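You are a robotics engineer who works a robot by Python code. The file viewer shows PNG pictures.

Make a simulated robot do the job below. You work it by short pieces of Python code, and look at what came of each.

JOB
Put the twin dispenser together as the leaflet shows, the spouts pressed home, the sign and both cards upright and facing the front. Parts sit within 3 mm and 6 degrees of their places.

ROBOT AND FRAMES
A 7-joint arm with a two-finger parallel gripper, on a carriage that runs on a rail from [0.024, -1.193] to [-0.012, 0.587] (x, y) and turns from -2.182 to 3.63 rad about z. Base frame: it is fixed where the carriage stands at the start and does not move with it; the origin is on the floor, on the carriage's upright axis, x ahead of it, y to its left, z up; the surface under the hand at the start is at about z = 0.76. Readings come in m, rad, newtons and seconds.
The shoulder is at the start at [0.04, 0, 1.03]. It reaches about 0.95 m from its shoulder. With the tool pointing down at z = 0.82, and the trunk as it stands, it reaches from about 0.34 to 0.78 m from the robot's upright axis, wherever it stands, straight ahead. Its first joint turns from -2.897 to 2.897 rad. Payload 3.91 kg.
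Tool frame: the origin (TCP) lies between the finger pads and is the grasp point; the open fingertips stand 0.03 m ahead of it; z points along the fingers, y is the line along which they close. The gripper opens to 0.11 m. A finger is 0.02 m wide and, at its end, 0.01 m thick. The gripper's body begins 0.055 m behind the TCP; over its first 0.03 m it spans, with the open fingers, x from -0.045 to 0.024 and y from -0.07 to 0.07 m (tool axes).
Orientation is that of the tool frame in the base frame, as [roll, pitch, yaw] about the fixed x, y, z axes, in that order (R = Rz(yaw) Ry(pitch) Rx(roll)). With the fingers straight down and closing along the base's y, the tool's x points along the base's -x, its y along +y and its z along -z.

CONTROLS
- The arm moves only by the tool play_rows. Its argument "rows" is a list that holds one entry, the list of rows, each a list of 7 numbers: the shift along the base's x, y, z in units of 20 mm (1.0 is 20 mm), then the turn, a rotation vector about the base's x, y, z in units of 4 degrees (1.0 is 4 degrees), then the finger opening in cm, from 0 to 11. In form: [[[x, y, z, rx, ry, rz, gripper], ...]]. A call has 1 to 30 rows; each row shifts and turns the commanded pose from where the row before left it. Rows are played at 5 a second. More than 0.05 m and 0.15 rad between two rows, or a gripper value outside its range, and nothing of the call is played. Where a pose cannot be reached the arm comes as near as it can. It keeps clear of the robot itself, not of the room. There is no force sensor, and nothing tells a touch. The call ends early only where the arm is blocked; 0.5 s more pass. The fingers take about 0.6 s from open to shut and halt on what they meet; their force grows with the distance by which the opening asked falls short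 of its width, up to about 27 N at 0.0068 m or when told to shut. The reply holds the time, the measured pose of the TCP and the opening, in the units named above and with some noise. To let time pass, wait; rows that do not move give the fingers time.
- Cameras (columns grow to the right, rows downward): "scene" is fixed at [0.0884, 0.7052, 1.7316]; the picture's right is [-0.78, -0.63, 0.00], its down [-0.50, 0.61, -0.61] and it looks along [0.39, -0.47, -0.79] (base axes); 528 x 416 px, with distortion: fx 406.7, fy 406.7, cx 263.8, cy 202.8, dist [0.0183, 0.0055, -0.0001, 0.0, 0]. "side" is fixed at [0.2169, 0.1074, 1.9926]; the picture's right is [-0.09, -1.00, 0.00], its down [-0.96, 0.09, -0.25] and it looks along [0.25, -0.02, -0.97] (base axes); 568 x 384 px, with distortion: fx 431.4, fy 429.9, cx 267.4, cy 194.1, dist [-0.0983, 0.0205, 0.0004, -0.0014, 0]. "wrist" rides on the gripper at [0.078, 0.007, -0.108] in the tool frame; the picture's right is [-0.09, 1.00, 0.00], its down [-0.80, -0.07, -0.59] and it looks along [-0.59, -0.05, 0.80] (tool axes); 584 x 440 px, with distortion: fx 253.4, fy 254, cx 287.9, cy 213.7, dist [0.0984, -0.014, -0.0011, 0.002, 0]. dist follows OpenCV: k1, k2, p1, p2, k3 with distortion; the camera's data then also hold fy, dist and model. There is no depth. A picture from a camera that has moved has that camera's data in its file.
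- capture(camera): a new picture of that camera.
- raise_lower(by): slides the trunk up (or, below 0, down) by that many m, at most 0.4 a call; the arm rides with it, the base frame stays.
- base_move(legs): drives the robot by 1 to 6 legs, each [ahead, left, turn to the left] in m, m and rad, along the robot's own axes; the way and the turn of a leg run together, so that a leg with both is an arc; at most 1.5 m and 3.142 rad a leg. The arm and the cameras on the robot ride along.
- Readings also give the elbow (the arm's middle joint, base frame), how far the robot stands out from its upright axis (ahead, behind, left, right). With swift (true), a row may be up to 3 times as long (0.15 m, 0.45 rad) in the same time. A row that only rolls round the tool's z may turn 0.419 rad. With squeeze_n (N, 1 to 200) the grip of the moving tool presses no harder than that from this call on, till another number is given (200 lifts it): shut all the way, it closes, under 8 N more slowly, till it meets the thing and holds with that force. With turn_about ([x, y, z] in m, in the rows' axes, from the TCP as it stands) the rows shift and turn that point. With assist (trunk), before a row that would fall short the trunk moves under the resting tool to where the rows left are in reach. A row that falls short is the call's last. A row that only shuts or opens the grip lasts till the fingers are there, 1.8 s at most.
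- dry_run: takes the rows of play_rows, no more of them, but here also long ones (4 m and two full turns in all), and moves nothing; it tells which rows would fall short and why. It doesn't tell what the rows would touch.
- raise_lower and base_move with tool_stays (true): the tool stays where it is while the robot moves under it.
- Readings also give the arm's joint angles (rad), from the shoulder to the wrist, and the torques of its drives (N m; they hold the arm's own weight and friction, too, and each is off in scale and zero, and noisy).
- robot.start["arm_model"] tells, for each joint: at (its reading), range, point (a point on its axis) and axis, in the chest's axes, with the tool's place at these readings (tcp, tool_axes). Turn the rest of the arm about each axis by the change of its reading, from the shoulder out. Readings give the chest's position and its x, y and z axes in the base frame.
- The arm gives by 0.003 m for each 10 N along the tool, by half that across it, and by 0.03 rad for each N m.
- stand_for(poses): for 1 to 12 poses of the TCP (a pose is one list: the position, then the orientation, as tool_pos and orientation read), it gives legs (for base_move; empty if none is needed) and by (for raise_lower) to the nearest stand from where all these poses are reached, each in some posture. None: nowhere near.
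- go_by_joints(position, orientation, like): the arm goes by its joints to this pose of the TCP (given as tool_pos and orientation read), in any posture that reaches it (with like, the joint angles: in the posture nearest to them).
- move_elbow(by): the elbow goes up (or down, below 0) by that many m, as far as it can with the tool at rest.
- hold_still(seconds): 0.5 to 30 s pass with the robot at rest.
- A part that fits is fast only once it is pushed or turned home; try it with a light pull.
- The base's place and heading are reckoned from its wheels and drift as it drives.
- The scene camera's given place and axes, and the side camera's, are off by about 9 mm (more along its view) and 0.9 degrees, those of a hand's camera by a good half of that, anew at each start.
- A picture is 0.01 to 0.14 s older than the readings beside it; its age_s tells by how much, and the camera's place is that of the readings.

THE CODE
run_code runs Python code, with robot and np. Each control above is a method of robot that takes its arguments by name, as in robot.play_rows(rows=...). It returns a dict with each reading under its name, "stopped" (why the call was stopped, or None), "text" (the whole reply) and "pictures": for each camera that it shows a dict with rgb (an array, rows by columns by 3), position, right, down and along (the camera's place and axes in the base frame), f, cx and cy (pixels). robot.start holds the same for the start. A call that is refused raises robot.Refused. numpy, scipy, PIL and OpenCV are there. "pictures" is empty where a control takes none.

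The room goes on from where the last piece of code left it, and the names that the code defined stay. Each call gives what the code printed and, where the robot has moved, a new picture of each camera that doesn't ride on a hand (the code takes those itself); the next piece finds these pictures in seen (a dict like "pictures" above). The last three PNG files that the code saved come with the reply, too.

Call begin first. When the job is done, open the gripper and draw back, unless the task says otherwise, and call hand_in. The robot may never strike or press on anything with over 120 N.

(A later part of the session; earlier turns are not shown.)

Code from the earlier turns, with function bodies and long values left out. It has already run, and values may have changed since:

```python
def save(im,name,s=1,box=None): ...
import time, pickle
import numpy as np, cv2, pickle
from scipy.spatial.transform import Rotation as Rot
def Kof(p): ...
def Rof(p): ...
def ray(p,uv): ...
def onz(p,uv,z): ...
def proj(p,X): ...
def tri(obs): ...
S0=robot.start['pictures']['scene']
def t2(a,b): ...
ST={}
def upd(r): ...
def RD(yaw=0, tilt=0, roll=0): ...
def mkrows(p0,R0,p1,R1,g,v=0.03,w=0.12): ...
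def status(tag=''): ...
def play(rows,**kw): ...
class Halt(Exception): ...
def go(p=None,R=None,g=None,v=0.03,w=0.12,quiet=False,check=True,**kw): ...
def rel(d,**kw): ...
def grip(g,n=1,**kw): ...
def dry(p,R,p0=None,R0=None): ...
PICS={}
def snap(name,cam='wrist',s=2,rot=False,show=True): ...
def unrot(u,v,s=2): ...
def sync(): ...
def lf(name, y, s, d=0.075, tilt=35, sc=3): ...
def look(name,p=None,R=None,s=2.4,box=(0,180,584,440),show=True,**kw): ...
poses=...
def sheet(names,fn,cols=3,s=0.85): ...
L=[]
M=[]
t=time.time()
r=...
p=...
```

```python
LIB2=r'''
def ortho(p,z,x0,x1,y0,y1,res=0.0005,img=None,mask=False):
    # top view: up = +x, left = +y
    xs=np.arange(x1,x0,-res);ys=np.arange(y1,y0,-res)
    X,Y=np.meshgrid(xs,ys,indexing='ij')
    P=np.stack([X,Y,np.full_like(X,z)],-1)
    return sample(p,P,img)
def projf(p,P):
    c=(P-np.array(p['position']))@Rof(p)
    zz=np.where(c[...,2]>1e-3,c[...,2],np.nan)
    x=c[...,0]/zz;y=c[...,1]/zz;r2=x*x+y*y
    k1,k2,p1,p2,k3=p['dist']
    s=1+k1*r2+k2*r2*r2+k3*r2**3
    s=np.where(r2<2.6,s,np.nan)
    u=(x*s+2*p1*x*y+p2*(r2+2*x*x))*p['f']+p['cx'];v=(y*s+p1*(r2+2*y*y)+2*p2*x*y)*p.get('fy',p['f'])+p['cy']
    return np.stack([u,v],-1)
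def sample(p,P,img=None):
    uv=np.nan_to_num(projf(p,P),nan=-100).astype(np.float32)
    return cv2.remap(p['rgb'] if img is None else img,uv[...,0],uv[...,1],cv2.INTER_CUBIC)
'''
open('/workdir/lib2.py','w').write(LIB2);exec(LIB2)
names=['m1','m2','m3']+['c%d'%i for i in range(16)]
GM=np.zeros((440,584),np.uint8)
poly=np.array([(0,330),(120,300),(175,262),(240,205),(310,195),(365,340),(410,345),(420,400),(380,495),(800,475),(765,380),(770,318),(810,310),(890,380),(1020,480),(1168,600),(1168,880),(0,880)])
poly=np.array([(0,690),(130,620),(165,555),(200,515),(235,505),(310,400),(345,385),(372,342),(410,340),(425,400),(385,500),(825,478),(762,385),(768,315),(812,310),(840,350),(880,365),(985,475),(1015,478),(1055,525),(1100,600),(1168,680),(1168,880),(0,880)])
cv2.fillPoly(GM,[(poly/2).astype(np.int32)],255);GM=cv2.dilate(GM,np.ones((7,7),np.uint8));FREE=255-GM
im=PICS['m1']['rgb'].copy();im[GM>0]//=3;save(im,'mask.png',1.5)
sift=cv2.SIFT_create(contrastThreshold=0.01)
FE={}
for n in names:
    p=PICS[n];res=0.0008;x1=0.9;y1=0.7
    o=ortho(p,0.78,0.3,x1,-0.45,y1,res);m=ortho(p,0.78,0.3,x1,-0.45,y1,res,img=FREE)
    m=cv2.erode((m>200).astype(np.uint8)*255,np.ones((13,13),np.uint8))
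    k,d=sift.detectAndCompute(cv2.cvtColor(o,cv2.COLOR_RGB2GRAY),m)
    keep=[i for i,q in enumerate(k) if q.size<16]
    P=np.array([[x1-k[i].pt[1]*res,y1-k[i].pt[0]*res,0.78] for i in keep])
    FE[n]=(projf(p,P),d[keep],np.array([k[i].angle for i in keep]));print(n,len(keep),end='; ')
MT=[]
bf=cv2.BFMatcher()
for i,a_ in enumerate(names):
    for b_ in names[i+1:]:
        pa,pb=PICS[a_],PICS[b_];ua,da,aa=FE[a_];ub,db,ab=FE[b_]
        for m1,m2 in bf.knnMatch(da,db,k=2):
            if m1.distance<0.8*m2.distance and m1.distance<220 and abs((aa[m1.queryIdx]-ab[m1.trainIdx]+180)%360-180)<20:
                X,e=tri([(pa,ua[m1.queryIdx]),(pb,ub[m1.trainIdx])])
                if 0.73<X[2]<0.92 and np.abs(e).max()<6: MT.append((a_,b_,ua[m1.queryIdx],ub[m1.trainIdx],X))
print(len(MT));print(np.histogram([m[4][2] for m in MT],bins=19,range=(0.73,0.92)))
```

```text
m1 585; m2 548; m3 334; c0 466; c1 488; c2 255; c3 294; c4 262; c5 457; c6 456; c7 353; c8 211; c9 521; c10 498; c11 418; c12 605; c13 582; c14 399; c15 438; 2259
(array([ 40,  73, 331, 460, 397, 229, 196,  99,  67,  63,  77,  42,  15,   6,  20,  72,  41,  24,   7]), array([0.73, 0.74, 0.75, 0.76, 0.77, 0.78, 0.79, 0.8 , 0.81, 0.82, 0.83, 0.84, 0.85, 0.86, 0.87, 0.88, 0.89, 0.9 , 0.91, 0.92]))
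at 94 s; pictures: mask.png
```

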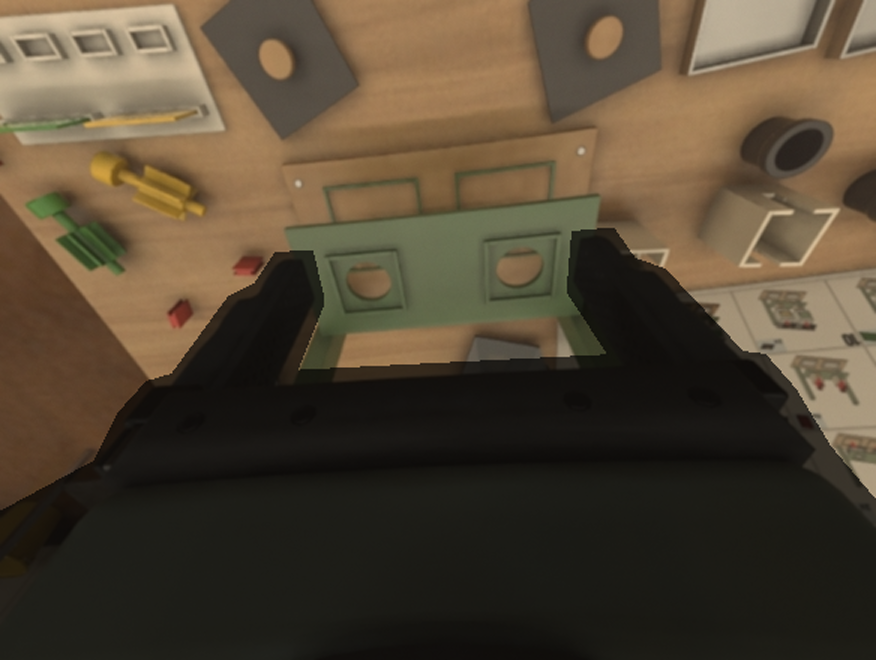

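```python
from scipy.optimize import least_squares
from scipy.sparse import lil_matrix
par={}
def fnd(x):
    while par.setdefault(x,x)!=x: x=par[x]
    return x
for a_,b_,ua,ub,X in MT:
    par[fnd((a_,round(ua[0],1),round(ua[1],1)))]=fnd((b_,round(ub[0],1),round(ub[1],1)))
TR={}
for k in list(par): TR.setdefault(fnd(k),[]).append(k)
TR=[t for t in TR.values() if len(set(k[0] for k in t))==len(t) and len(t)>=3]
print(len(TR),sum(map(len,TR)))
X0=np.array([tri([(PICS[k[0]],k[1:]) for k in t])[0] for t in TR])
oi=np.array([names.index(k[0]) for t in TR for k in t]);oj=np.array([j for j,t in enumerate(TR) for k in t]);ouv=np.array([k[1:] for t in TR for k in t])
C0=np.array([PICS[n]['position'] for n in names]);RC0=np.array([Rot.from_matrix(Rof(PICS[n])).as_matrix() for n in names])
PI={k:PICS['m1'][k] for k in ('f','fy','cx','cy','dist')};PI.update(position=np.zeros(3),right=[1,0,0],down=[0,1,0],along=[0,0,1])
N=len(names)
def res(x,sp=0.0008,sr=0.0015):
    h=x[:6];d=x[6:6+6*N].reshape(N,6);X=x[6+6*N:].reshape(-1,3)
    Rc=Rot.from_rotvec(d[:,3:]).as_matrix()@RC0@Rot.from_rotvec(h[3:]).as_matrix()
    C=C0+RC0@h[:3]+d[:,:3]
    c=np.einsum('nij,ni->nj',Rc[oi],X[oj]-C[oi])
    e=(projf(PI,c)-ouv)/0.3
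    return np.r_[e.ravel(),(d/np.r_[[sp]*3,[sr]*3]).ravel()]
x0=np.r_[np.zeros(6+6*N),X0.ravel()]
Sp=lil_matrix((2*len(oi)+6*N,len(x0)),dtype=int)
for k in range(len(oi)):
    for c in list(range(6))+list(range(6+6*oi[k],12+6*oi[k]))+list(range(6+6*N+3*oj[k],9+6*N+3*oj[k])): Sp[2*k,c]=Sp[2*k+1,c]=1
for k in range(6*N): Sp[2*len(oi)+k,6+k]=1
def GN(res,x,Sp,nrob,its=15,c=2.0):
    from scipy.optimize._numdiff import approx_derivative,group_columns
    import scipy.sparse as sp, scipy.sparse.linalg as sl
    g=group_columns(Sp)
    for it in range(its):
        r=res(x);J=approx_derivative(res,x,method='2-point',abs_step=1e-6,sparsity=(Sp,g))
        w=np.ones(len(r));e=np.linalg.norm(r[:nrob].reshape(-1,2),axis=1);cc=c*max(1,4-it);w[:nrob]=np.repeat(1/(1+(e/cc)**2),2)
        H=(J.T@sp.diags(w)@J).tocsc();dx=sl.spsolve(H+1e-3*sp.eye(len(x)),-J.T@(w*r));x=x+dx
    return x,H
x,H=GN(res,x0,Sp.tocsr(),2*len(oi))
e=res(x)[:2*len(oi)].reshape(-1,2)*0.3
print('median px',np.median(np.linalg.norm(e,axis=1)))
print('h mm',x[:3]*1000,'deg',np.degrees(x[3:6]))
cov=np.linalg.inv(H.toarray());print(np.sqrt(np.diag(cov)[:3])*1000,np.degrees(np.sqrt(np.diag(cov)[3:6])))
d=x[6:6+6*N].reshape(N,6)
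for i,n in enumerate(names):
    p=PICS[n];print(n,(oi==i).sum(),(d[i,:3]*1000).round(1),np.degrees(d[i,3:]).round(2),' tcp-read',((p['tcp']+p['tR']@[.0773,.0075,-.1083]-p['position'])*1000).round(1),' cmd',((p['cp']+p['cR']@[.0773,.0075,-.1083]-p['position'])*1000).round(1))
XB=x[6+6*N:].reshape(-1,3);print(np.histogram(XB[:,2],bins=20,range=(0.75,0.79)))
```

```text
255 1052
median px 0.261389521335612
h mm [-2.875   2.4932 -4.0015] deg [ 0.105   0.0249 -0.3576]
[0.4558 0.8979 0.9372] [0.051  0.0612 0.0675]
m1 119 [-0.2 -0.2  0.5] [0.02 0.02 0.06]  tcp-read [0.5 0.4 1.1]  cmd [ 1.4 -2.7 -3. ]
m2 32 [0.1 0.7 0.7] [-0.08  0.03 -0.02]  tcp-read [-0.1 -0.2 -0.8]  cmd [-1.3 -3.1 -1.4]
m3 51 [ 0.1  0.8 -0.8] [0.13 0.04 0.09]  tcp-read [-0.7  0.2 -1.6]  cmd [-0.4 -0.9 -2.7]
c0 123 [-0.4 -1.2  0. ] [0.08 0.02 0.02]  tcp-read [-0.9 -2.  -0.1]  cmd [-1.3 -4.1 -2.1]
c1 49 [ 0.4  0.9 -0.3] [-0.05 -0.   -0.04]  tcp-read [ 0.7  0.6 -0.1]  cmd [-0.7 -2.5 -0.6]
c2 16 [-0.  -1.2  0.2] [-0.08  0.    0.02]  tcp-read [-0.2 -1.9  0.1]  cmd [-1.7 -2.9 -0.8]
c3 38 [ 0.2 -0.2 -0.3] [-0.02  0.05  0.01]  tcp-read [-0.3 -1.2 -0. ]  cmd [-0.8 -3.9 -0.9]
c4 12 [0.3 0.4 0.1] [-0.   -0.05  0.06]  tcp-read [-0.8 -1.2 -0.8]  cmd [-1.7 -4.7 -0.6]
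c5 76 [-0.1  0.6  0.5] [0.   0.02 0.03]  tcp-read [0.9 1.8 2. ]  cmd [-0.2 -1.5 -0.9]
c6 76 [-0.4 -0.2 -0.6] [ 0.02 -0.04 -0.  ]  tcp-read [-1.1 -0.7 -1. ]  cmd [-1.9 -0.5 -4.7]
c7 64 [-0.6  0.8  0.2] [ 0.04  0.03 -0.  ]  tcp-read [-1.   1.8 -0.7]  cmd [ 0.7 -0.5 -3.3]
c8 30 [ 1.3 -0.3  0. ] [ 0.05 -0.08 -0.03]  tcp-read [ 1.3 -0.4  0. ]  cmd [ 1.  -1.9 -1. ]
c9 60 [ 0.2 -0.5  0.6] [-0.   -0.01  0.04]  tcp-read [ 0.  -0.4  0.6]  cmd [-1.3 -1.6 -1.7]
c10 23 [-0.2 -0.4  0.2] [ 0.    0.01 -0.06]  tcp-read [-0.3 -0.4 -0.1]  cmd [ 0.1 -3.2 -0.4]
c11 16 [-0.2  0.2 -0.4] [ 0.04 -0.01 -0.04]  tcp-read [-0.7  0.5 -0.7]  cmd [ 0.  -2.9 -0.9]
c12 93 [ 0.7  0.4 -1.1] [-0.04 -0.01 -0.1 ]  tcp-read [ 1.2  0.5 -0.1]  cmd [-0.5 -0.8 -1.2]
c13 80 [-0.9 -0.4  0. ] [-0.04  0.01 -0.04]  tcp-read [-1.3 -0.1  0.3]  cmd [-0.1 -2.3  1.3]
c14 44 [-0.8  0.4  0.5] [0.   0.02 0.04]  tcp-read [-1.   0.8 -0. ]  cmd [ 1.1 -0.3 -0.9]
c15 50 [ 0.5 -0.6  0. ] [-0.02 -0.01  0.01]  tcp-read [ 0.6 -1.3 -0.1]  cmd [ 1.2 -0.7 -0.7]
(array([ 1,  1,  0,  2,  4, 17,  9,  6,  9,  7, 12, 16, 19,  5,  7,  5,  4,  5,  6, 11]), array([0.75 , 0.752, 0.754, 0.756, 0.758, 0.76 , 0.762, 0.764, 0.766, 0.768, 0.77 , 0.772, 0.774, 0.776, 0.778, 0.78 , 0.782, 0.784, 0.786, 0.788, 0.79 ]))
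at 94 s; pictures: none, as the robot has not moved
```

```python
Tn=np.mean([p['tR'].T@(p['position']-p['tcp']) for p in PICS.values()],0)
Rn=Rot.from_matrix([p['tR'].T@Rof(p) for p in PICS.values()]).mean().as_matrix()
print(Tn,Rn)
HE={'t':Tn+Rn@x[:3],'R':Rn@Rot.from_rotvec(x[3:6]).as_matrix()}
print(HE)
LIB3=r'''
def toolpose(p):
    if 'TP' in p: return p['TP'],p['TR']
    Rc=Rot.from_matrix(Rof(p)).as_matrix()@Rn.T
    R=Rot.from_matrix([Rc,p['tR']]).mean().as_matrix()
    return (p['position']-R@Tn+p['tcp'])/2,R
def cam(n):
    p=PICS[n] if isinstance(n,str) else n
    t,R=toolpose(p);q=dict(p);Rc=R@HE['R']
    q['position']=t+R@HE['t'];q['right'],q['down'],q['along']=Rc.T;q['TP']=t;q['TR']=R
    return q
def gridimg(o,x1,y1,res,step=0.01,lab=2):
    o=o.copy();h,w=o.shape[:2];ov=o.copy()
    for k in range(int(np.ceil((x1-h*res)/step)),int(x1/step)+1):
        v=int(round((x1-k*step)/res));cv2.line(ov,(0,v),(w,v),(0,255,255) if k%5==0 else (255,255,255),1)
    for k in range(int(np.ceil((y1-w*res)/step)),int(np.floor(y1/step))+1):
        u=int(round((y1-k*step)/res));cv2.line(ov,(u,0),(u,h),(0,255,255) if k%5==0 else (255,255,255),1)
    o=cv2.addWeighted(o,0.8,ov,0.2,0)
    for k in range(int(np.ceil((x1-h*res)/step)),int(x1/step)+1):
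        if k%lab==0: cv2.putText(o,'%d'%round(k*step*1000),(2,int((x1-k*step)/res)+4),0,0.4,(0,255,255),1)
    for k in range(int(np.ceil((y1-w*res)/step)),int(np.floor(y1/step))+1):
        if k%lab==0: cv2.putText(o,'%d'%round(k*step*1000),(int((y1-k*step)/res)-12,12),0,0.4,(0,255,255),1)
    return o
def top(n,z,x0,x1,y0,y1,res=0.00025,grid=True):
    o=ortho(cam(n),z,x0,x1,y0,y1,res)
    return gridimg(o,x1,y1,res) if grid else o
def px(u,v,s=2.4,box=(0,180)):
    # pixel of a shown (turned, scaled) picture -> raw pixel
    return np.array([583-((u+0.5)/s-0.5+box[0]),439-((v+0.5)/s-0.5+box[1])])
def T(*obs,s=2.4):
    X,e=tri([(cam(o[0]),px(o[1],o[2],s)) for o in obs]);print(X.round(4),[tuple(a.tolist()) for a in e]);return X
'''
open('/workdir/lib3.py','w').write(LIB3);exec(LIB3)
print('screw FL');T(('m1',471,382),('m3',331,469))
print('screw FR');T(('m1',924,329),('m2',1033,555),('m3',1069,380))
print('shelf FR');T(('m1',944,256),('m2',1108,522),('m3',1099,172))
print('shelf FL');T(('m1',442,305),('m3',274,250))
print('frame');T(('m1',504,246),('m2',424,512));T(('m1',880,211),('m2',996,436))
print('trayframe');T(('m1',514,365),('m3',405,439));T(('m1',885,323),('m3',1003,369))
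save(np.vstack([top('m2',0.886,0.54,0.72,-0.06,0.28),top('m1',0.886,0.54,0.72,-0.06,0.28)]),'o1.png')
save(np.vstack([top('m3',0.775,0.50,0.70,-0.07,0.28),top('c0',0.775,0.50,0.62,-0.07,0.28)]),'o2.png')
```

```text
[ 0.0772  0.0075 -0.1082] [[-0.0881 -0.8009 -0.5923]
 [ 0.9961 -0.0708 -0.0525]
 [ 0.0001 -0.5946  0.804 ]]
{'t': array([ 0.0779,  0.0047, -0.1129]), 'R': array([[-0.0829, -0.8025, -0.5908],
       [ 0.9966, -0.0647, -0.0519],
       [ 0.0035, -0.5931,  0.8051]])}
screw FL
[0.5366 0.254  0.7714] [(-0.4, 0.3), (0.7, -0.4)]
screw FR
[ 0.5414 -0.0571  0.7737] [(-0.3, -0.3), (-0.7, -0.0), (1.4, 0.4)]
shelf FR
[ 0.5494 -0.0402  0.8856] [(-1.1, -0.1), (-0.4, -0.6), (2.3, 0.1)]
shelf FL
[0.5482 0.2396 0.8813] [(-0.0, 0.0), (0.0, -0.0)]
frame
[0.5722 0.2063 0.8951] [(-0.5, -0.1), (0.8, 0.0)]
[ 0.5773 -0.0086  0.8907] [(-0.0, 0.0), (0.1, -0.0)]
trayframe
[0.5428 0.2268 0.7749] [(-0.0, 0.0), (0.1, -0.0)]
[ 0.5467 -0.0308  0.7761] [(-0.5, -0.2), (0.9, 0.3)]
at 94 s; pictures: o1.png, o2.png
```

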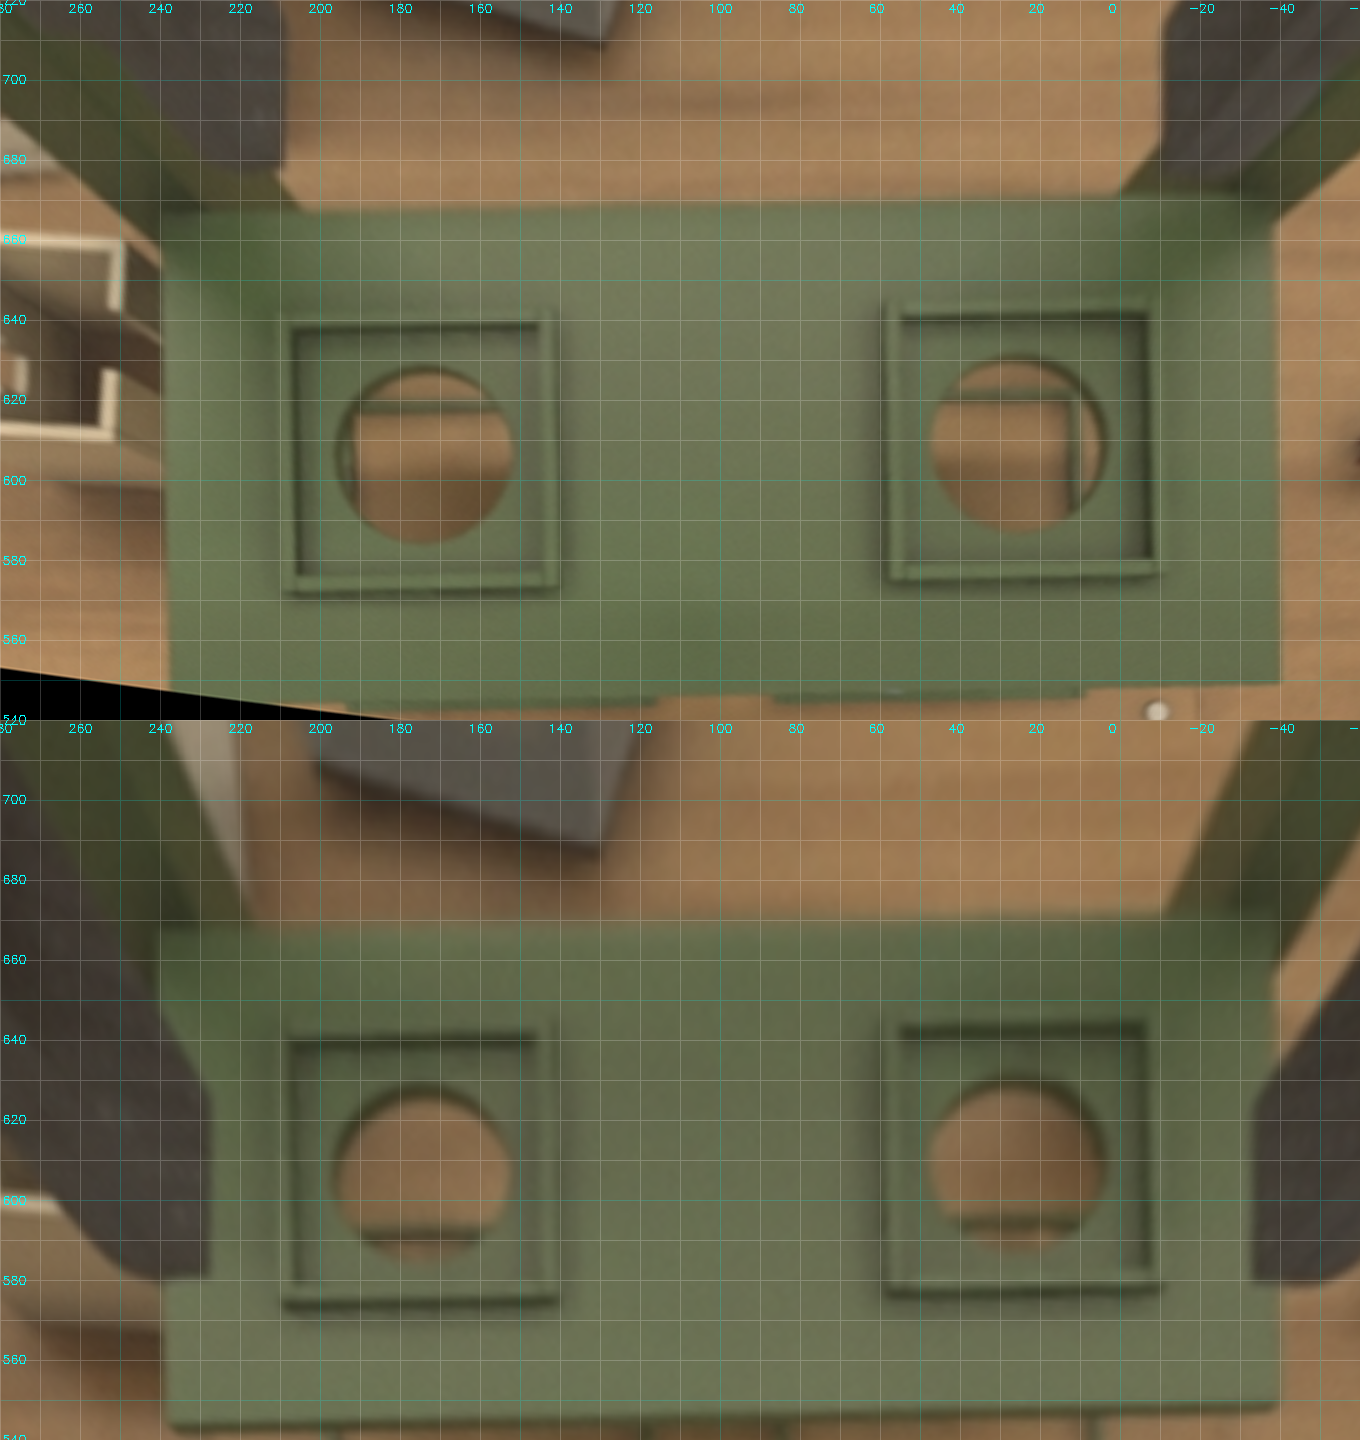

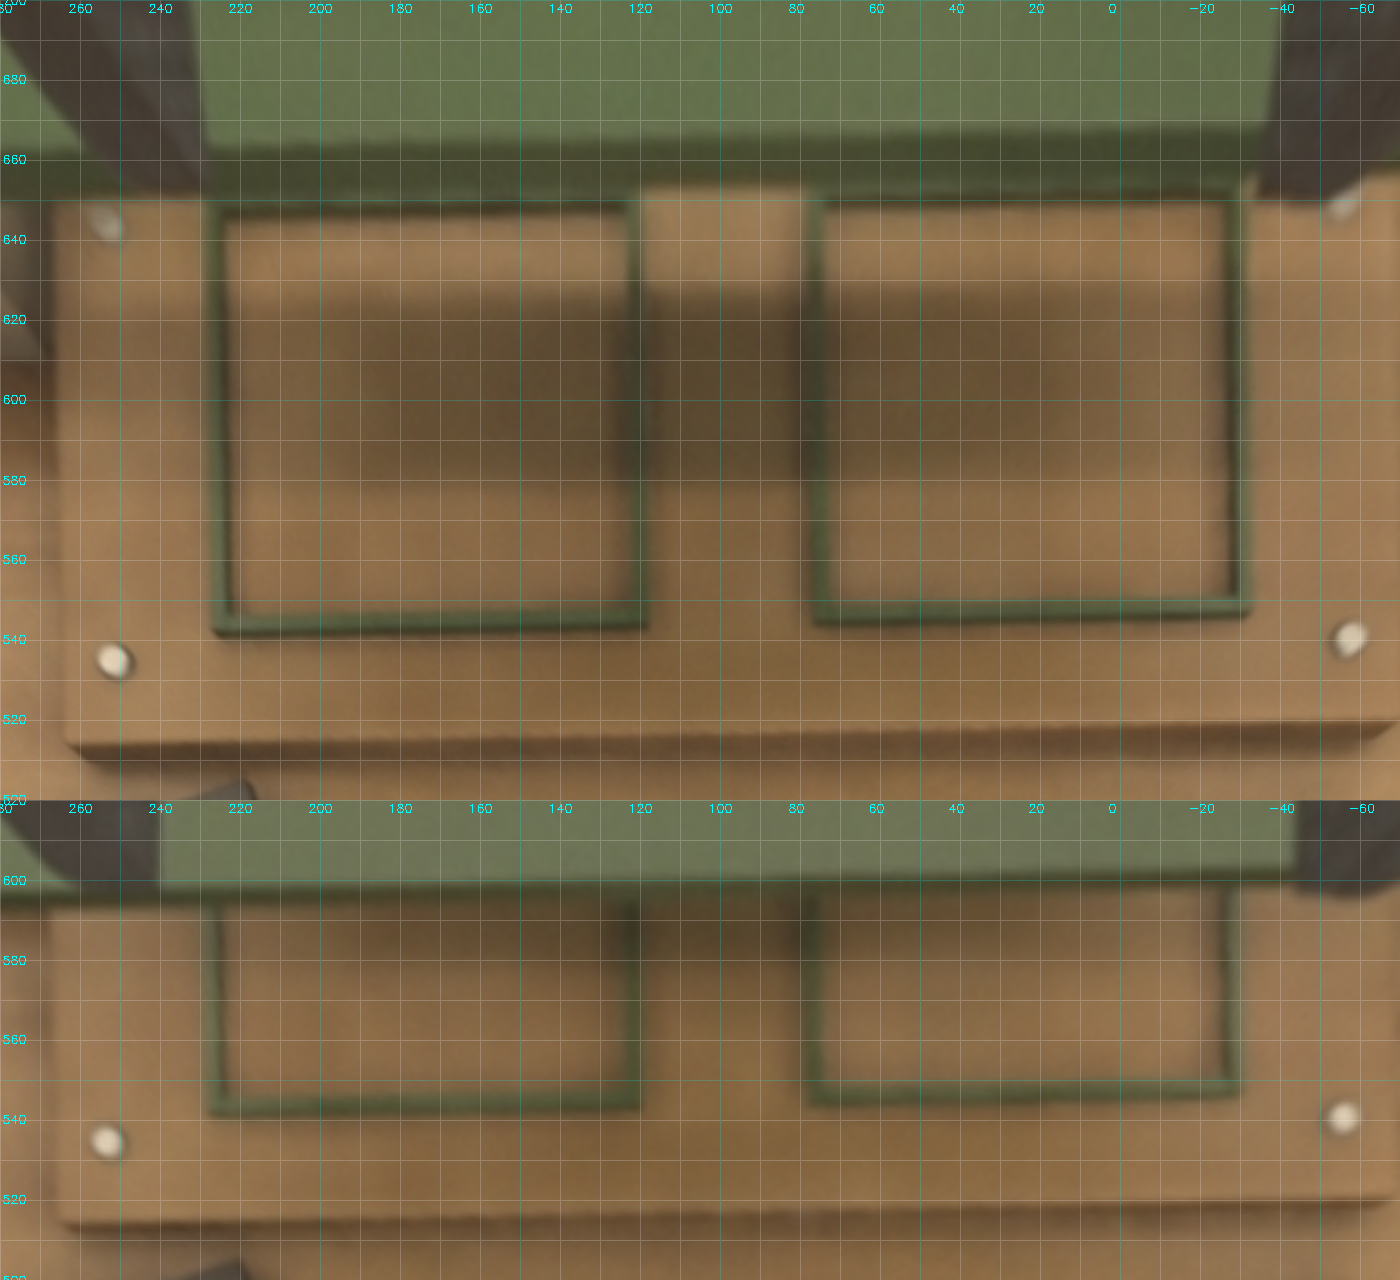

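```python
go([0.45,0.05,1.0],RD(0,0))
look('f0',[0.44,0.42,0.90+0.08],RD(0,0),show=False)
look('f0',[0.46,0.42,0.87],RD(0,0),show=False)
def draw(n,segs,s=4,box=None,col=(0,255,0),toolframe=False,im=None):
    c=cam(n)
    box=box or (0,180,584,440)
    if im is None:
        im=np.ascontiguousarray(c['rgb'][::-1,::-1][box[1]:box[3],box[0]:box[2]]);im=cv2.resize(im,None,fx=s,fy=s,interpolation=cv2.INTER_CUBIC)
    for sg in segs:
        sg=np.array(sg,float)
        P=np.vstack([np.linspace(sg[i],sg[i+1],8) for i in range(len(sg)-1)])
        if toolframe: P=c['TP']+P@c['TR'].T
        uv=projf(c,P);uv=uv[~np.isnan(uv[:,0])]
        q=np.c_[(583-uv[:,0]-box[0]+0.5)*s-0.5,(439-uv[:,1]-box[1]+0.5)*s-0.5]
        if len(q)>1: cv2.polylines(im,[np.round(q*16).astype(np.int32)],False,col,1,cv2.LINE_AA,4)
    return im
def fing(w):
    return [[(0.01,sg*w/2,-0.03),(0.01,sg*w/2,0.03),(-0.01,sg*w/2,0.03),(-0.01,sg*w/2,-0.03)] for sg in(1,-1)]+[[(0.01,sg*w/2,0.03),(0.01,sg*(w/2+0.01),0.03),(0.01,sg*(w/2+0.01),0.01)] for sg in(1,-1)]
ims=[draw('f0',fing(0.11),4,(130,180,470,310),toolframe=True)]
for i,g in enumerate([0.05,0.0]):
    grip(g,5);look('f%d'%(i+1),show=False);ims.append(draw('f%d'%(i+1),fing(ST['w']),4,(130,180,470,310),toolframe=True))
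save(np.vstack(ims),'fing.png')
grip(0.11)
save(top('f0',0.781,0.37,0.53,0.28,0.60),'o1.png')
```

```text
pos [0.4514 0.0503 0.9992] err mm [ 1.4  0.3 -0.8] deg [-0.1  0.  -0.3] w 0.11 q [-0.07  0.28 -0.48  1.95  0.16  0.94 -0.5 ] stop None
grip -> 0.0501
grip -> 0.0
grip -> 0.1102
at 106 s; pictures: scene, side, fing.png, o1.png
```

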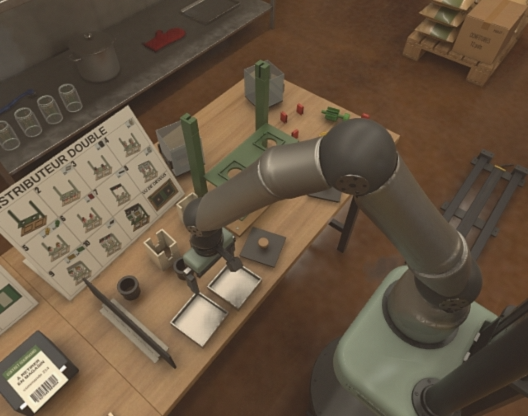

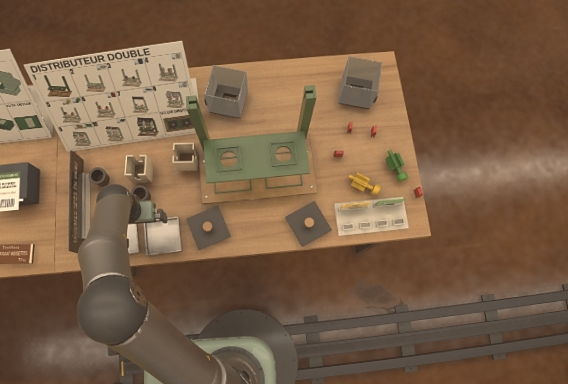

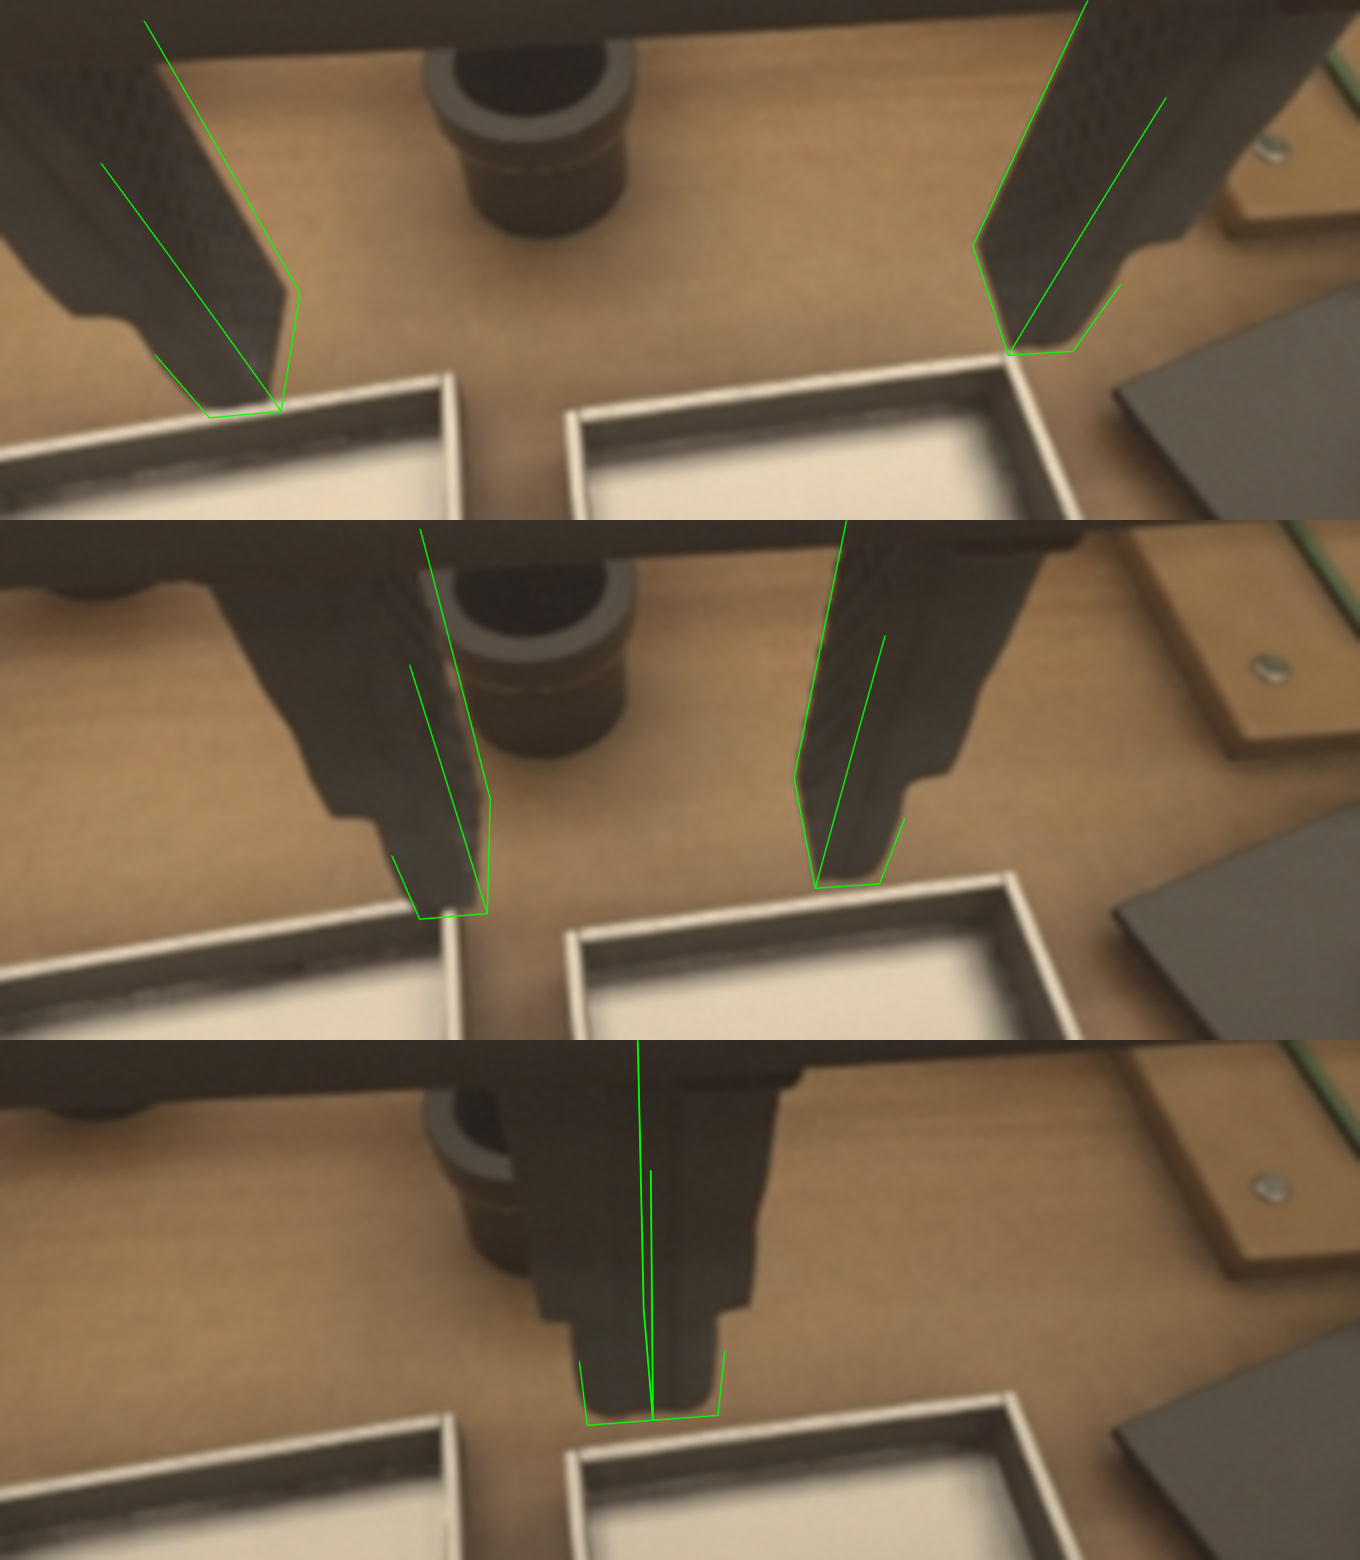

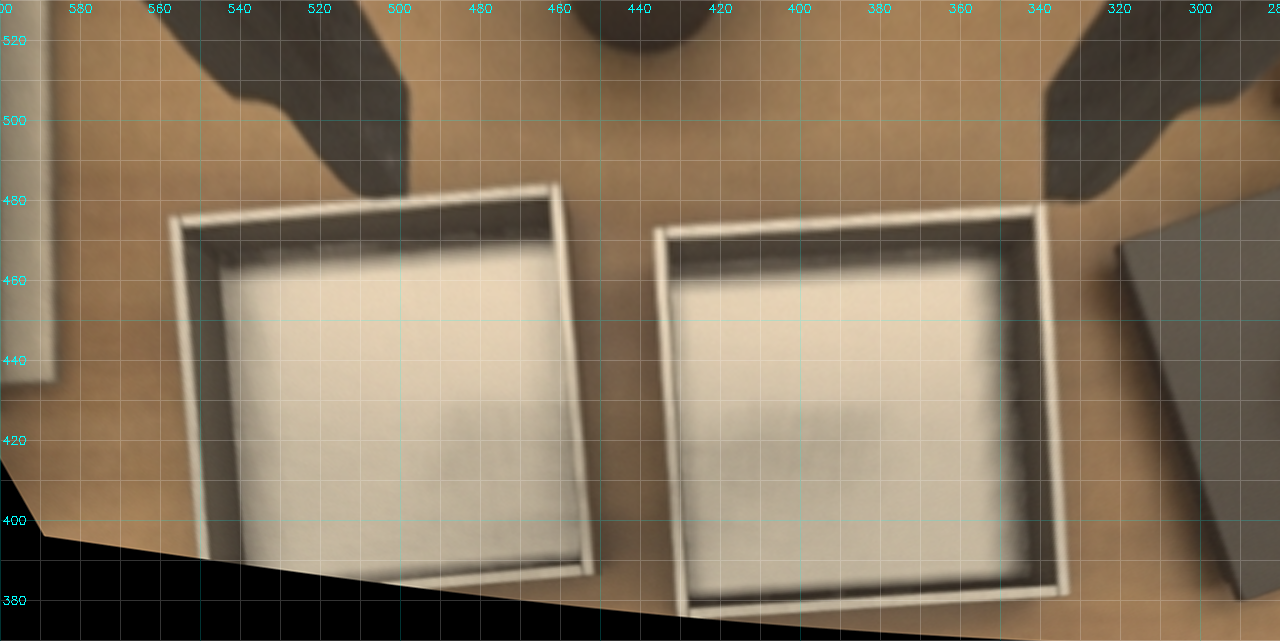

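```python
FO=[((-0.01,1,0.11),px(287,291,4,(130,180))),((-0.01,-1,0.11),px(975,246,4,(130,180))),((-0.01,1,0.05),px(481,277,4,(130,180))),((-0.01,-1,0.05),px(796,257,4,(130,180)))]
# re-run with averaged tool poses
C0=np.array([toolpose(PICS[n])[0]+toolpose(PICS[n])[1]@Tn for n in names]);RC0=np.array([toolpose(PICS[n])[1]@Rn for n in names])
def res2(x):
    r=res(x[:-1],0.0005,0.001);h=x[:6];dl=x[-1]
    t=Tn+Rn@h[:3];R=Rn@Rot.from_rotvec(h[3:]).as_matrix();e=[]
    for (fx,sg,w),uv in FO:
        e+=list((projf(PI,(np.array([fx,sg*(w/2+dl),0.03])-t)@R)-uv)/np.array([0.3,0.8]))
    return np.r_[r,e]
import scipy.sparse as sps
S2=lil_matrix((Sp.shape[0]+8,Sp.shape[1]+1),dtype=int);S2[:Sp.shape[0],:Sp.shape[1]]=Sp;S2[Sp.shape[0]:,:6]=1;S2[Sp.shape[0]:,-1]=1
x2,H=GN(res2,np.r_[x,0],S2.tocsr(),2*len(oi))
print(x2[:3]*1000,np.degrees(x2[3:6]),x2[-1],res2(x2)[-8:])
cov=np.linalg.inv(H.toarray());print(np.sqrt(np.diag(cov)[:3])*1000)
HE={'t':Tn+Rn@x2[:3],'R':Rn@Rot.from_rotvec(x2[3:6]).as_matrix()};print(HE)
XB=x2[6+6*N:-1].reshape(-1,3);print(np.sort(XB[:,2][XB[:,2]<0.765]))
look('t1',[0.44,0.47,0.93],RD(0,0),show=False)
look('t2',[0.47,0.38,0.90],RD(60,10),show=False)
look('t3',[0.52,0.18,0.93],RD(0,35),show=False)
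save(np.vstack([cv2.resize(PICS[n]['rgb'][::-1,::-1][180:],None,fx=2.4,fy=2.4,interpolation=cv2.INTER_CUBIC) for n in ['t1','t2']]),'o1.png')
save(PICS['t3']['rgb'][::-1,::-1],'o2.png',2.4,(0,180,584,440))
save(np.vstack([top('t1',0.781,0.36,0.50,0.30,0.58),top('t2',0.781,0.36,0.50,0.30,0.58)]),'o3.png')
```

```text
[-3.4469  2.4127 -3.627 ] [ 0.1598  0.0262 -0.3497] 0.00098058739776289 [-1.2656 -0.3266 -0.4341  0.7103  0.8177 -0.2453 -0.0526  0.445 ]
[0.1656 0.2809 0.4203]
{'t': array([ 0.0778,  0.0041, -0.1126]), 'R': array([[-0.083 , -0.8031, -0.5901],
       [ 0.9965, -0.0648, -0.0519],
       [ 0.0034, -0.5923,  0.8057]])}
[0.7316 0.7372 0.7484 0.7495 0.7529 0.7564 0.7568 0.7579 0.7581 0.7586 0.7587 0.759  0.7591 0.7592 0.7592 0.7595 0.7597 0.7597 0.7598 0.7598 0.76   0.7601
 0.7601 0.7604 0.7606 0.7606 0.7607 0.7608 0.7609 0.762  0.7621 0.7622 0.7626 0.7627 0.7629 0.763  0.7632 0.7639 0.764  0.7641 0.7645]
at 113 s; pictures: scene, side, o1.png, o2.png, o3.png
```

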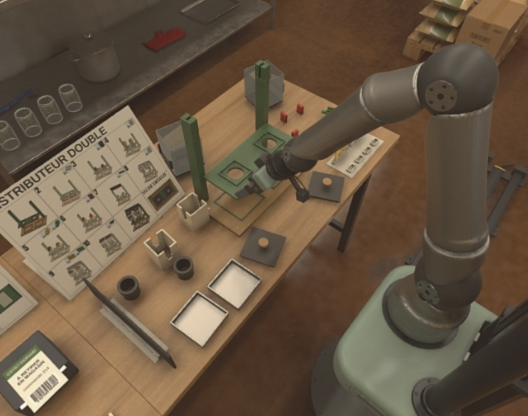

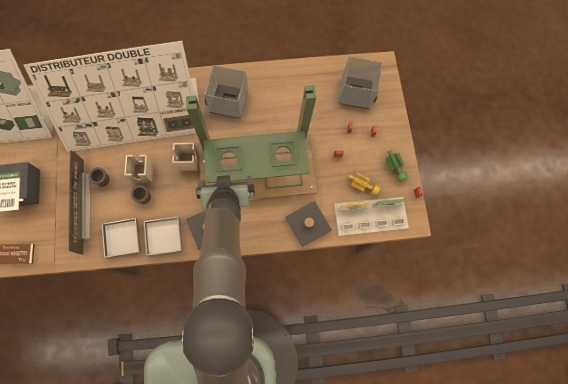

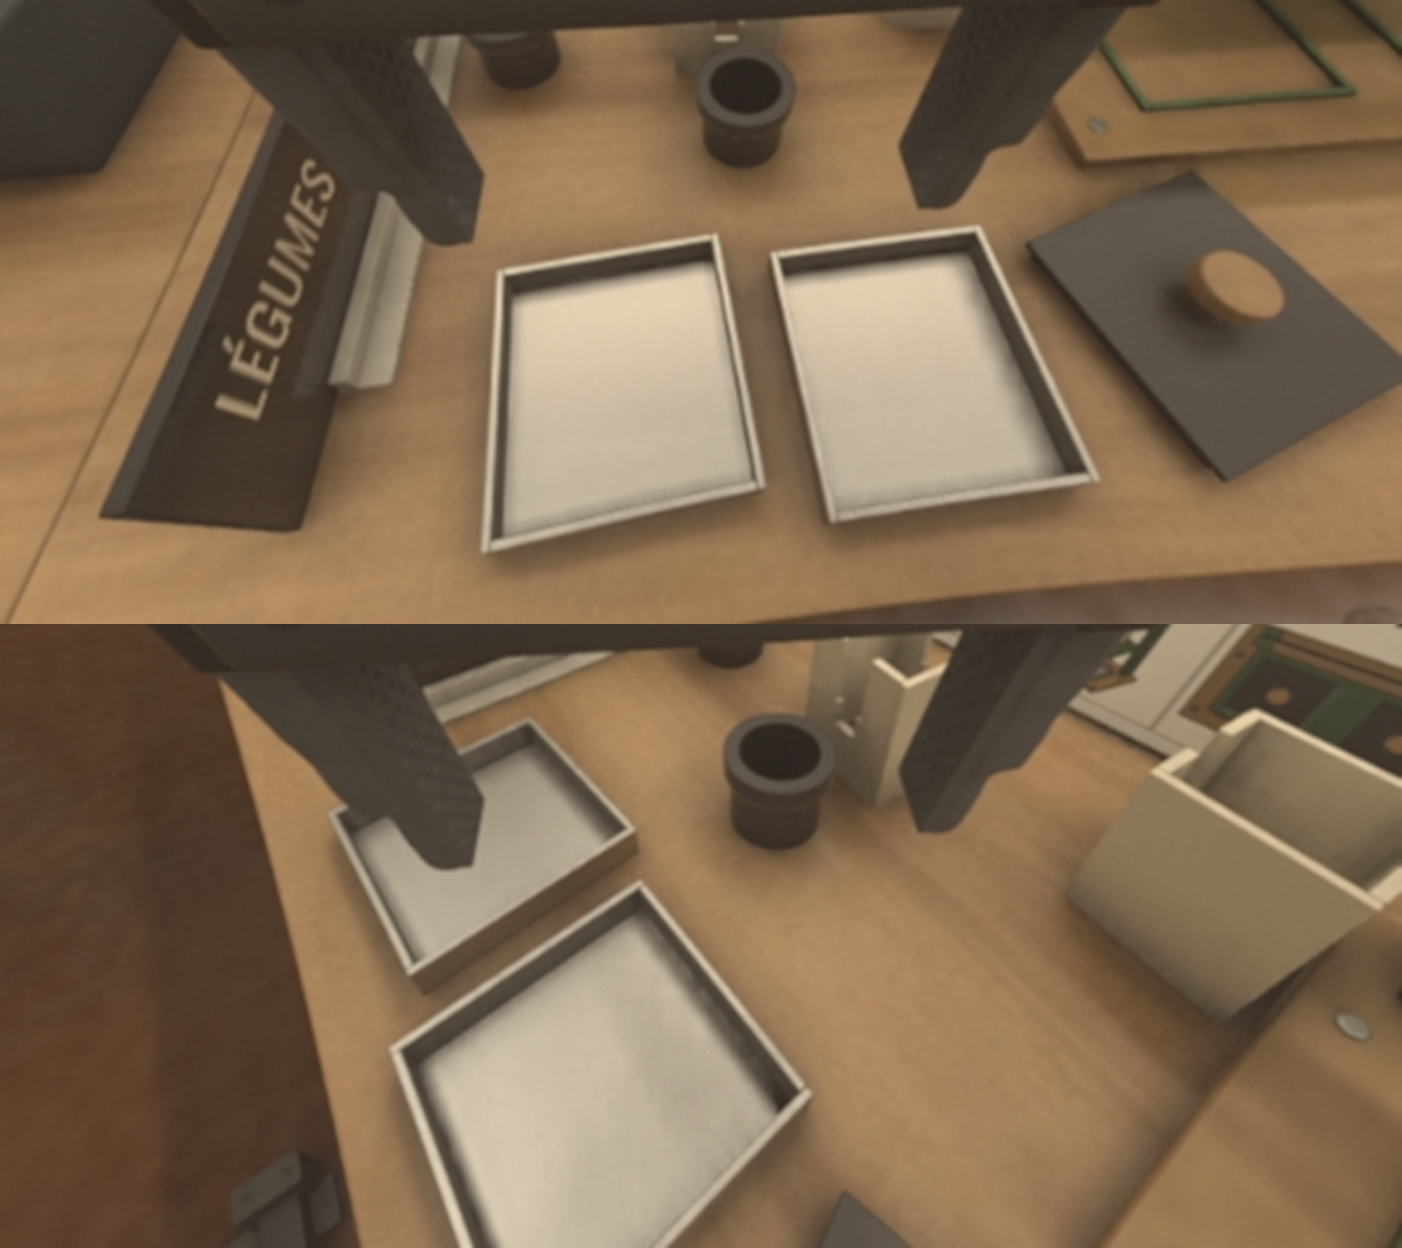

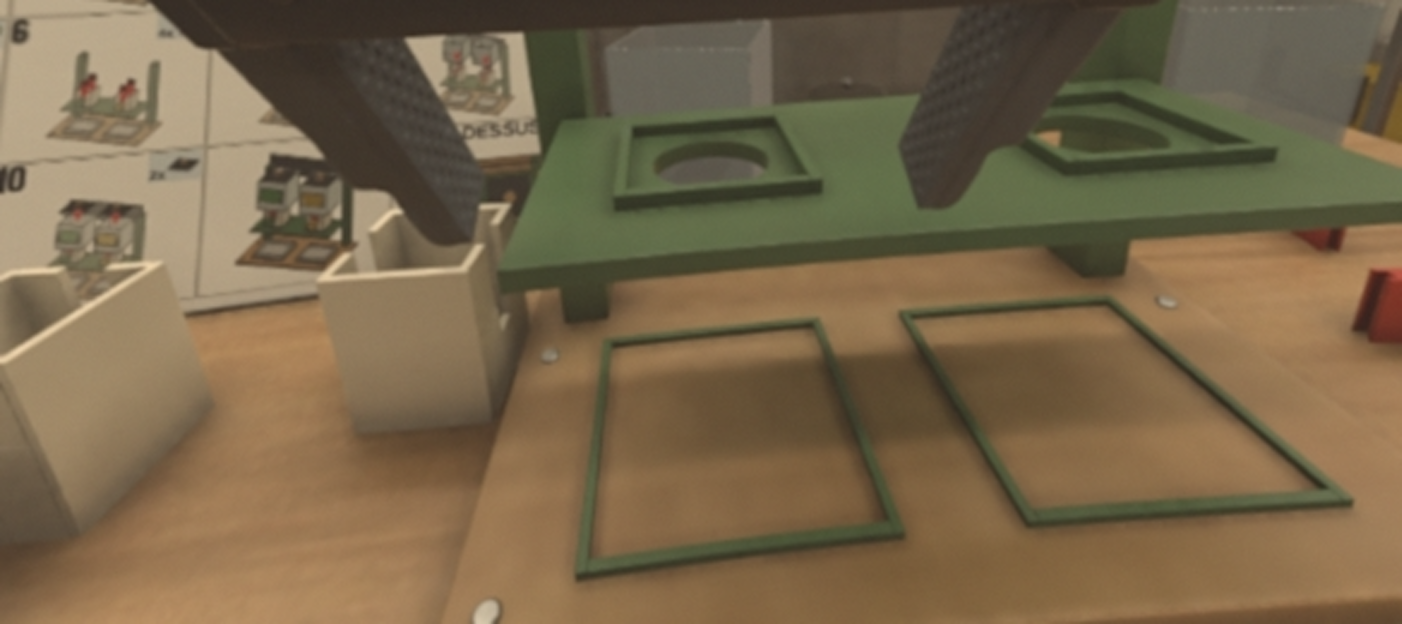

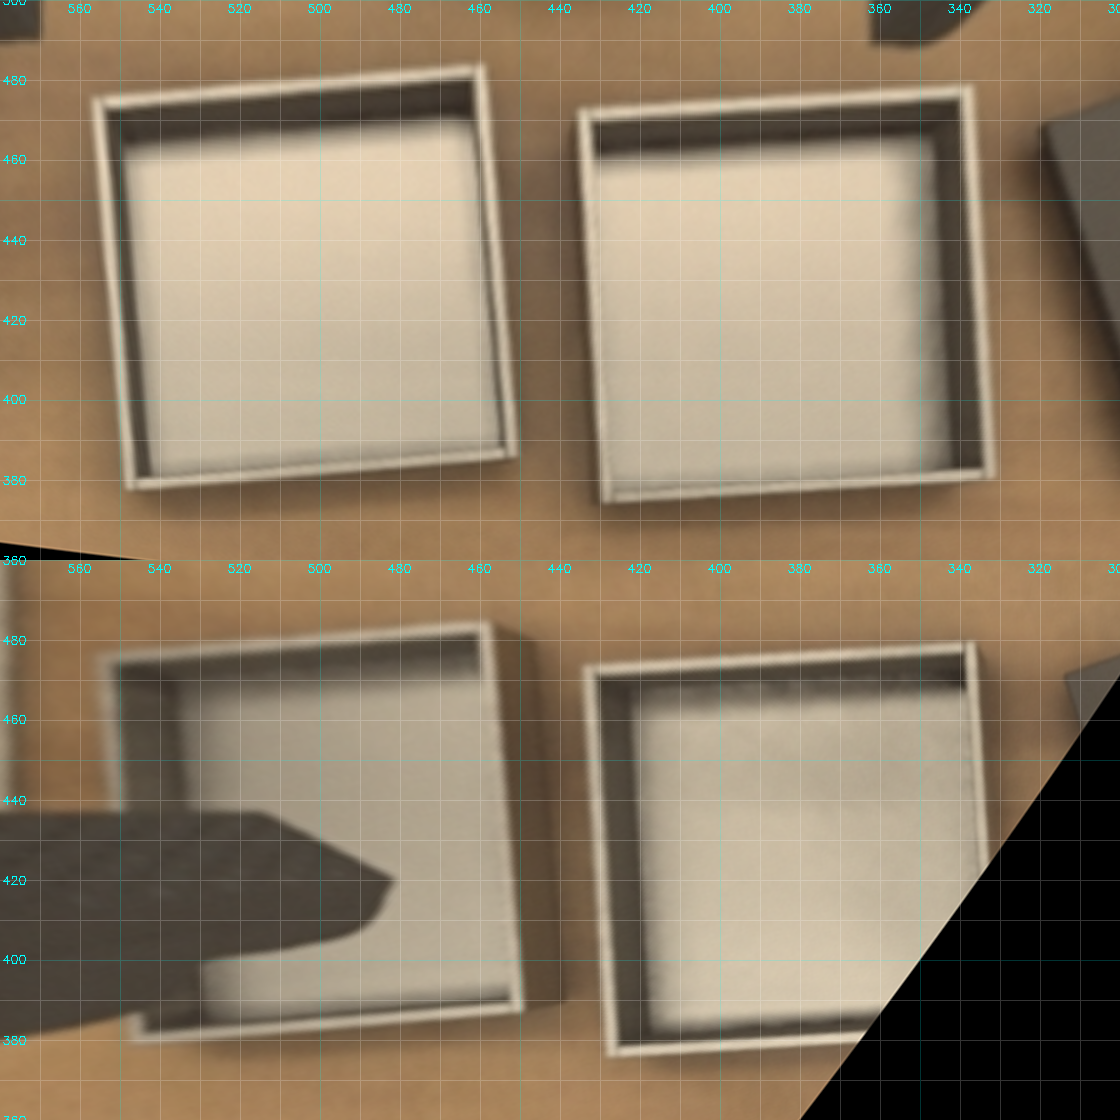

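```python
go([0.45,0.25,1.10],RD(0,10))
go([0.40,0.35,1.22],RD(0,0))
ya=-np.array(S0['along']);za=np.array([0.3,0.0,-1.]);za=za-ya*(za@ya);za/=np.linalg.norm(za);Rv=np.c_[np.cross(ya,za),ya,za]
Pv=np.array(S0['position'])+0.58*np.array(S0['along'])+za*0.09
print(Pv,Rv,dry(Pv,Rv))
```

```text
pos [0.4521 0.2508 1.1012] err mm [2.1 0.8 1.2] deg [0. 0. 0.] w 0.1102 q [-0.67 -0.   -0.53  1.98 -0.03  0.99  0.14] stop None
 pos [0.3976 0.35   1.2201] err mm [-2.4  0.   0.1] deg [-0.1 -0.3 -0.1] w 0.1102 q [-0.78 -0.03 -0.36  1.66 -0.01  1.51  0.4 ] stop None
[0.3039 0.5049 1.2237] [[-0.9169 -0.3867 -0.0979]
 [-0.2889  0.4743  0.8315]
 [-0.2751  0.7908 -0.5469]] every row is in reach
at 117 s; pictures: scene, side
```

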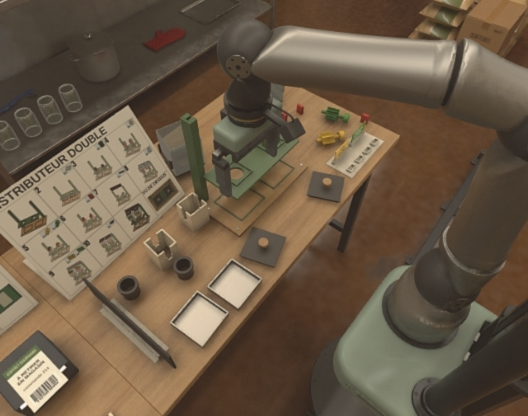

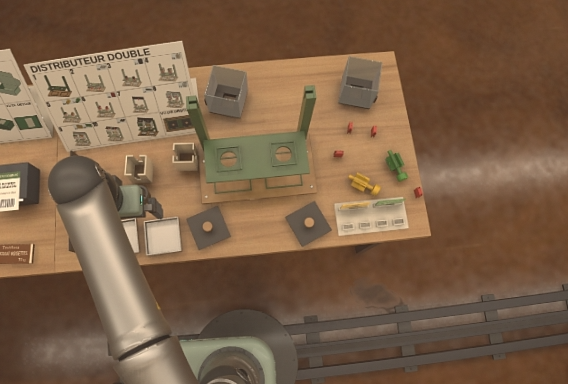

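```python
Pv=Pv+np.array([0.02,0.04,0.06])
go(Pv,Rv)
def toolplane(p,ax,res=0.0004):
    a=np.arange(0.14,-0.10,-res);b=np.arange(-0.30,0.06,res)
    A,B=np.meshgrid(a,b);P=ST['pos']+A[...,None]*ST['R'][:,ax]+B[...,None]*ST['R'][:,2]
    return gridimg(sample(p,P),0.30,0.14,res)
sc=robot.capture(camera='scene')['pictures']['scene']
o1=toolplane(sc,0)
Rv2=Rv@Rot.from_euler('z',90,degrees=True).as_matrix()
print(dry(Pv,Rv2))
go(Pv,Rv2)
sc=robot.capture(camera='scene')['pictures']['scene']
o2=toolplane(sc,1)
save(np.hstack([o1,o2]),'o1.png')
```

```text
pos [0.3251 0.5463 1.2847] err mm [1.2 1.4 1. ] deg [ 0.  -0.1 -0. ] w 0.1102 q [-0.89 -0.13 -0.33  1.83  0.96  1.12 -0.21] stop None
every row is in reach
 pos [0.3227 0.5459 1.2859] err mm [-1.2  1.   2.2] deg [-0.   0.1 -0.1] w 0.1102 q [-0.78 -0.13 -0.23  1.83  0.96  1.14  1.36] stop None
at 123 s; pictures: scene, side, o1.png
```

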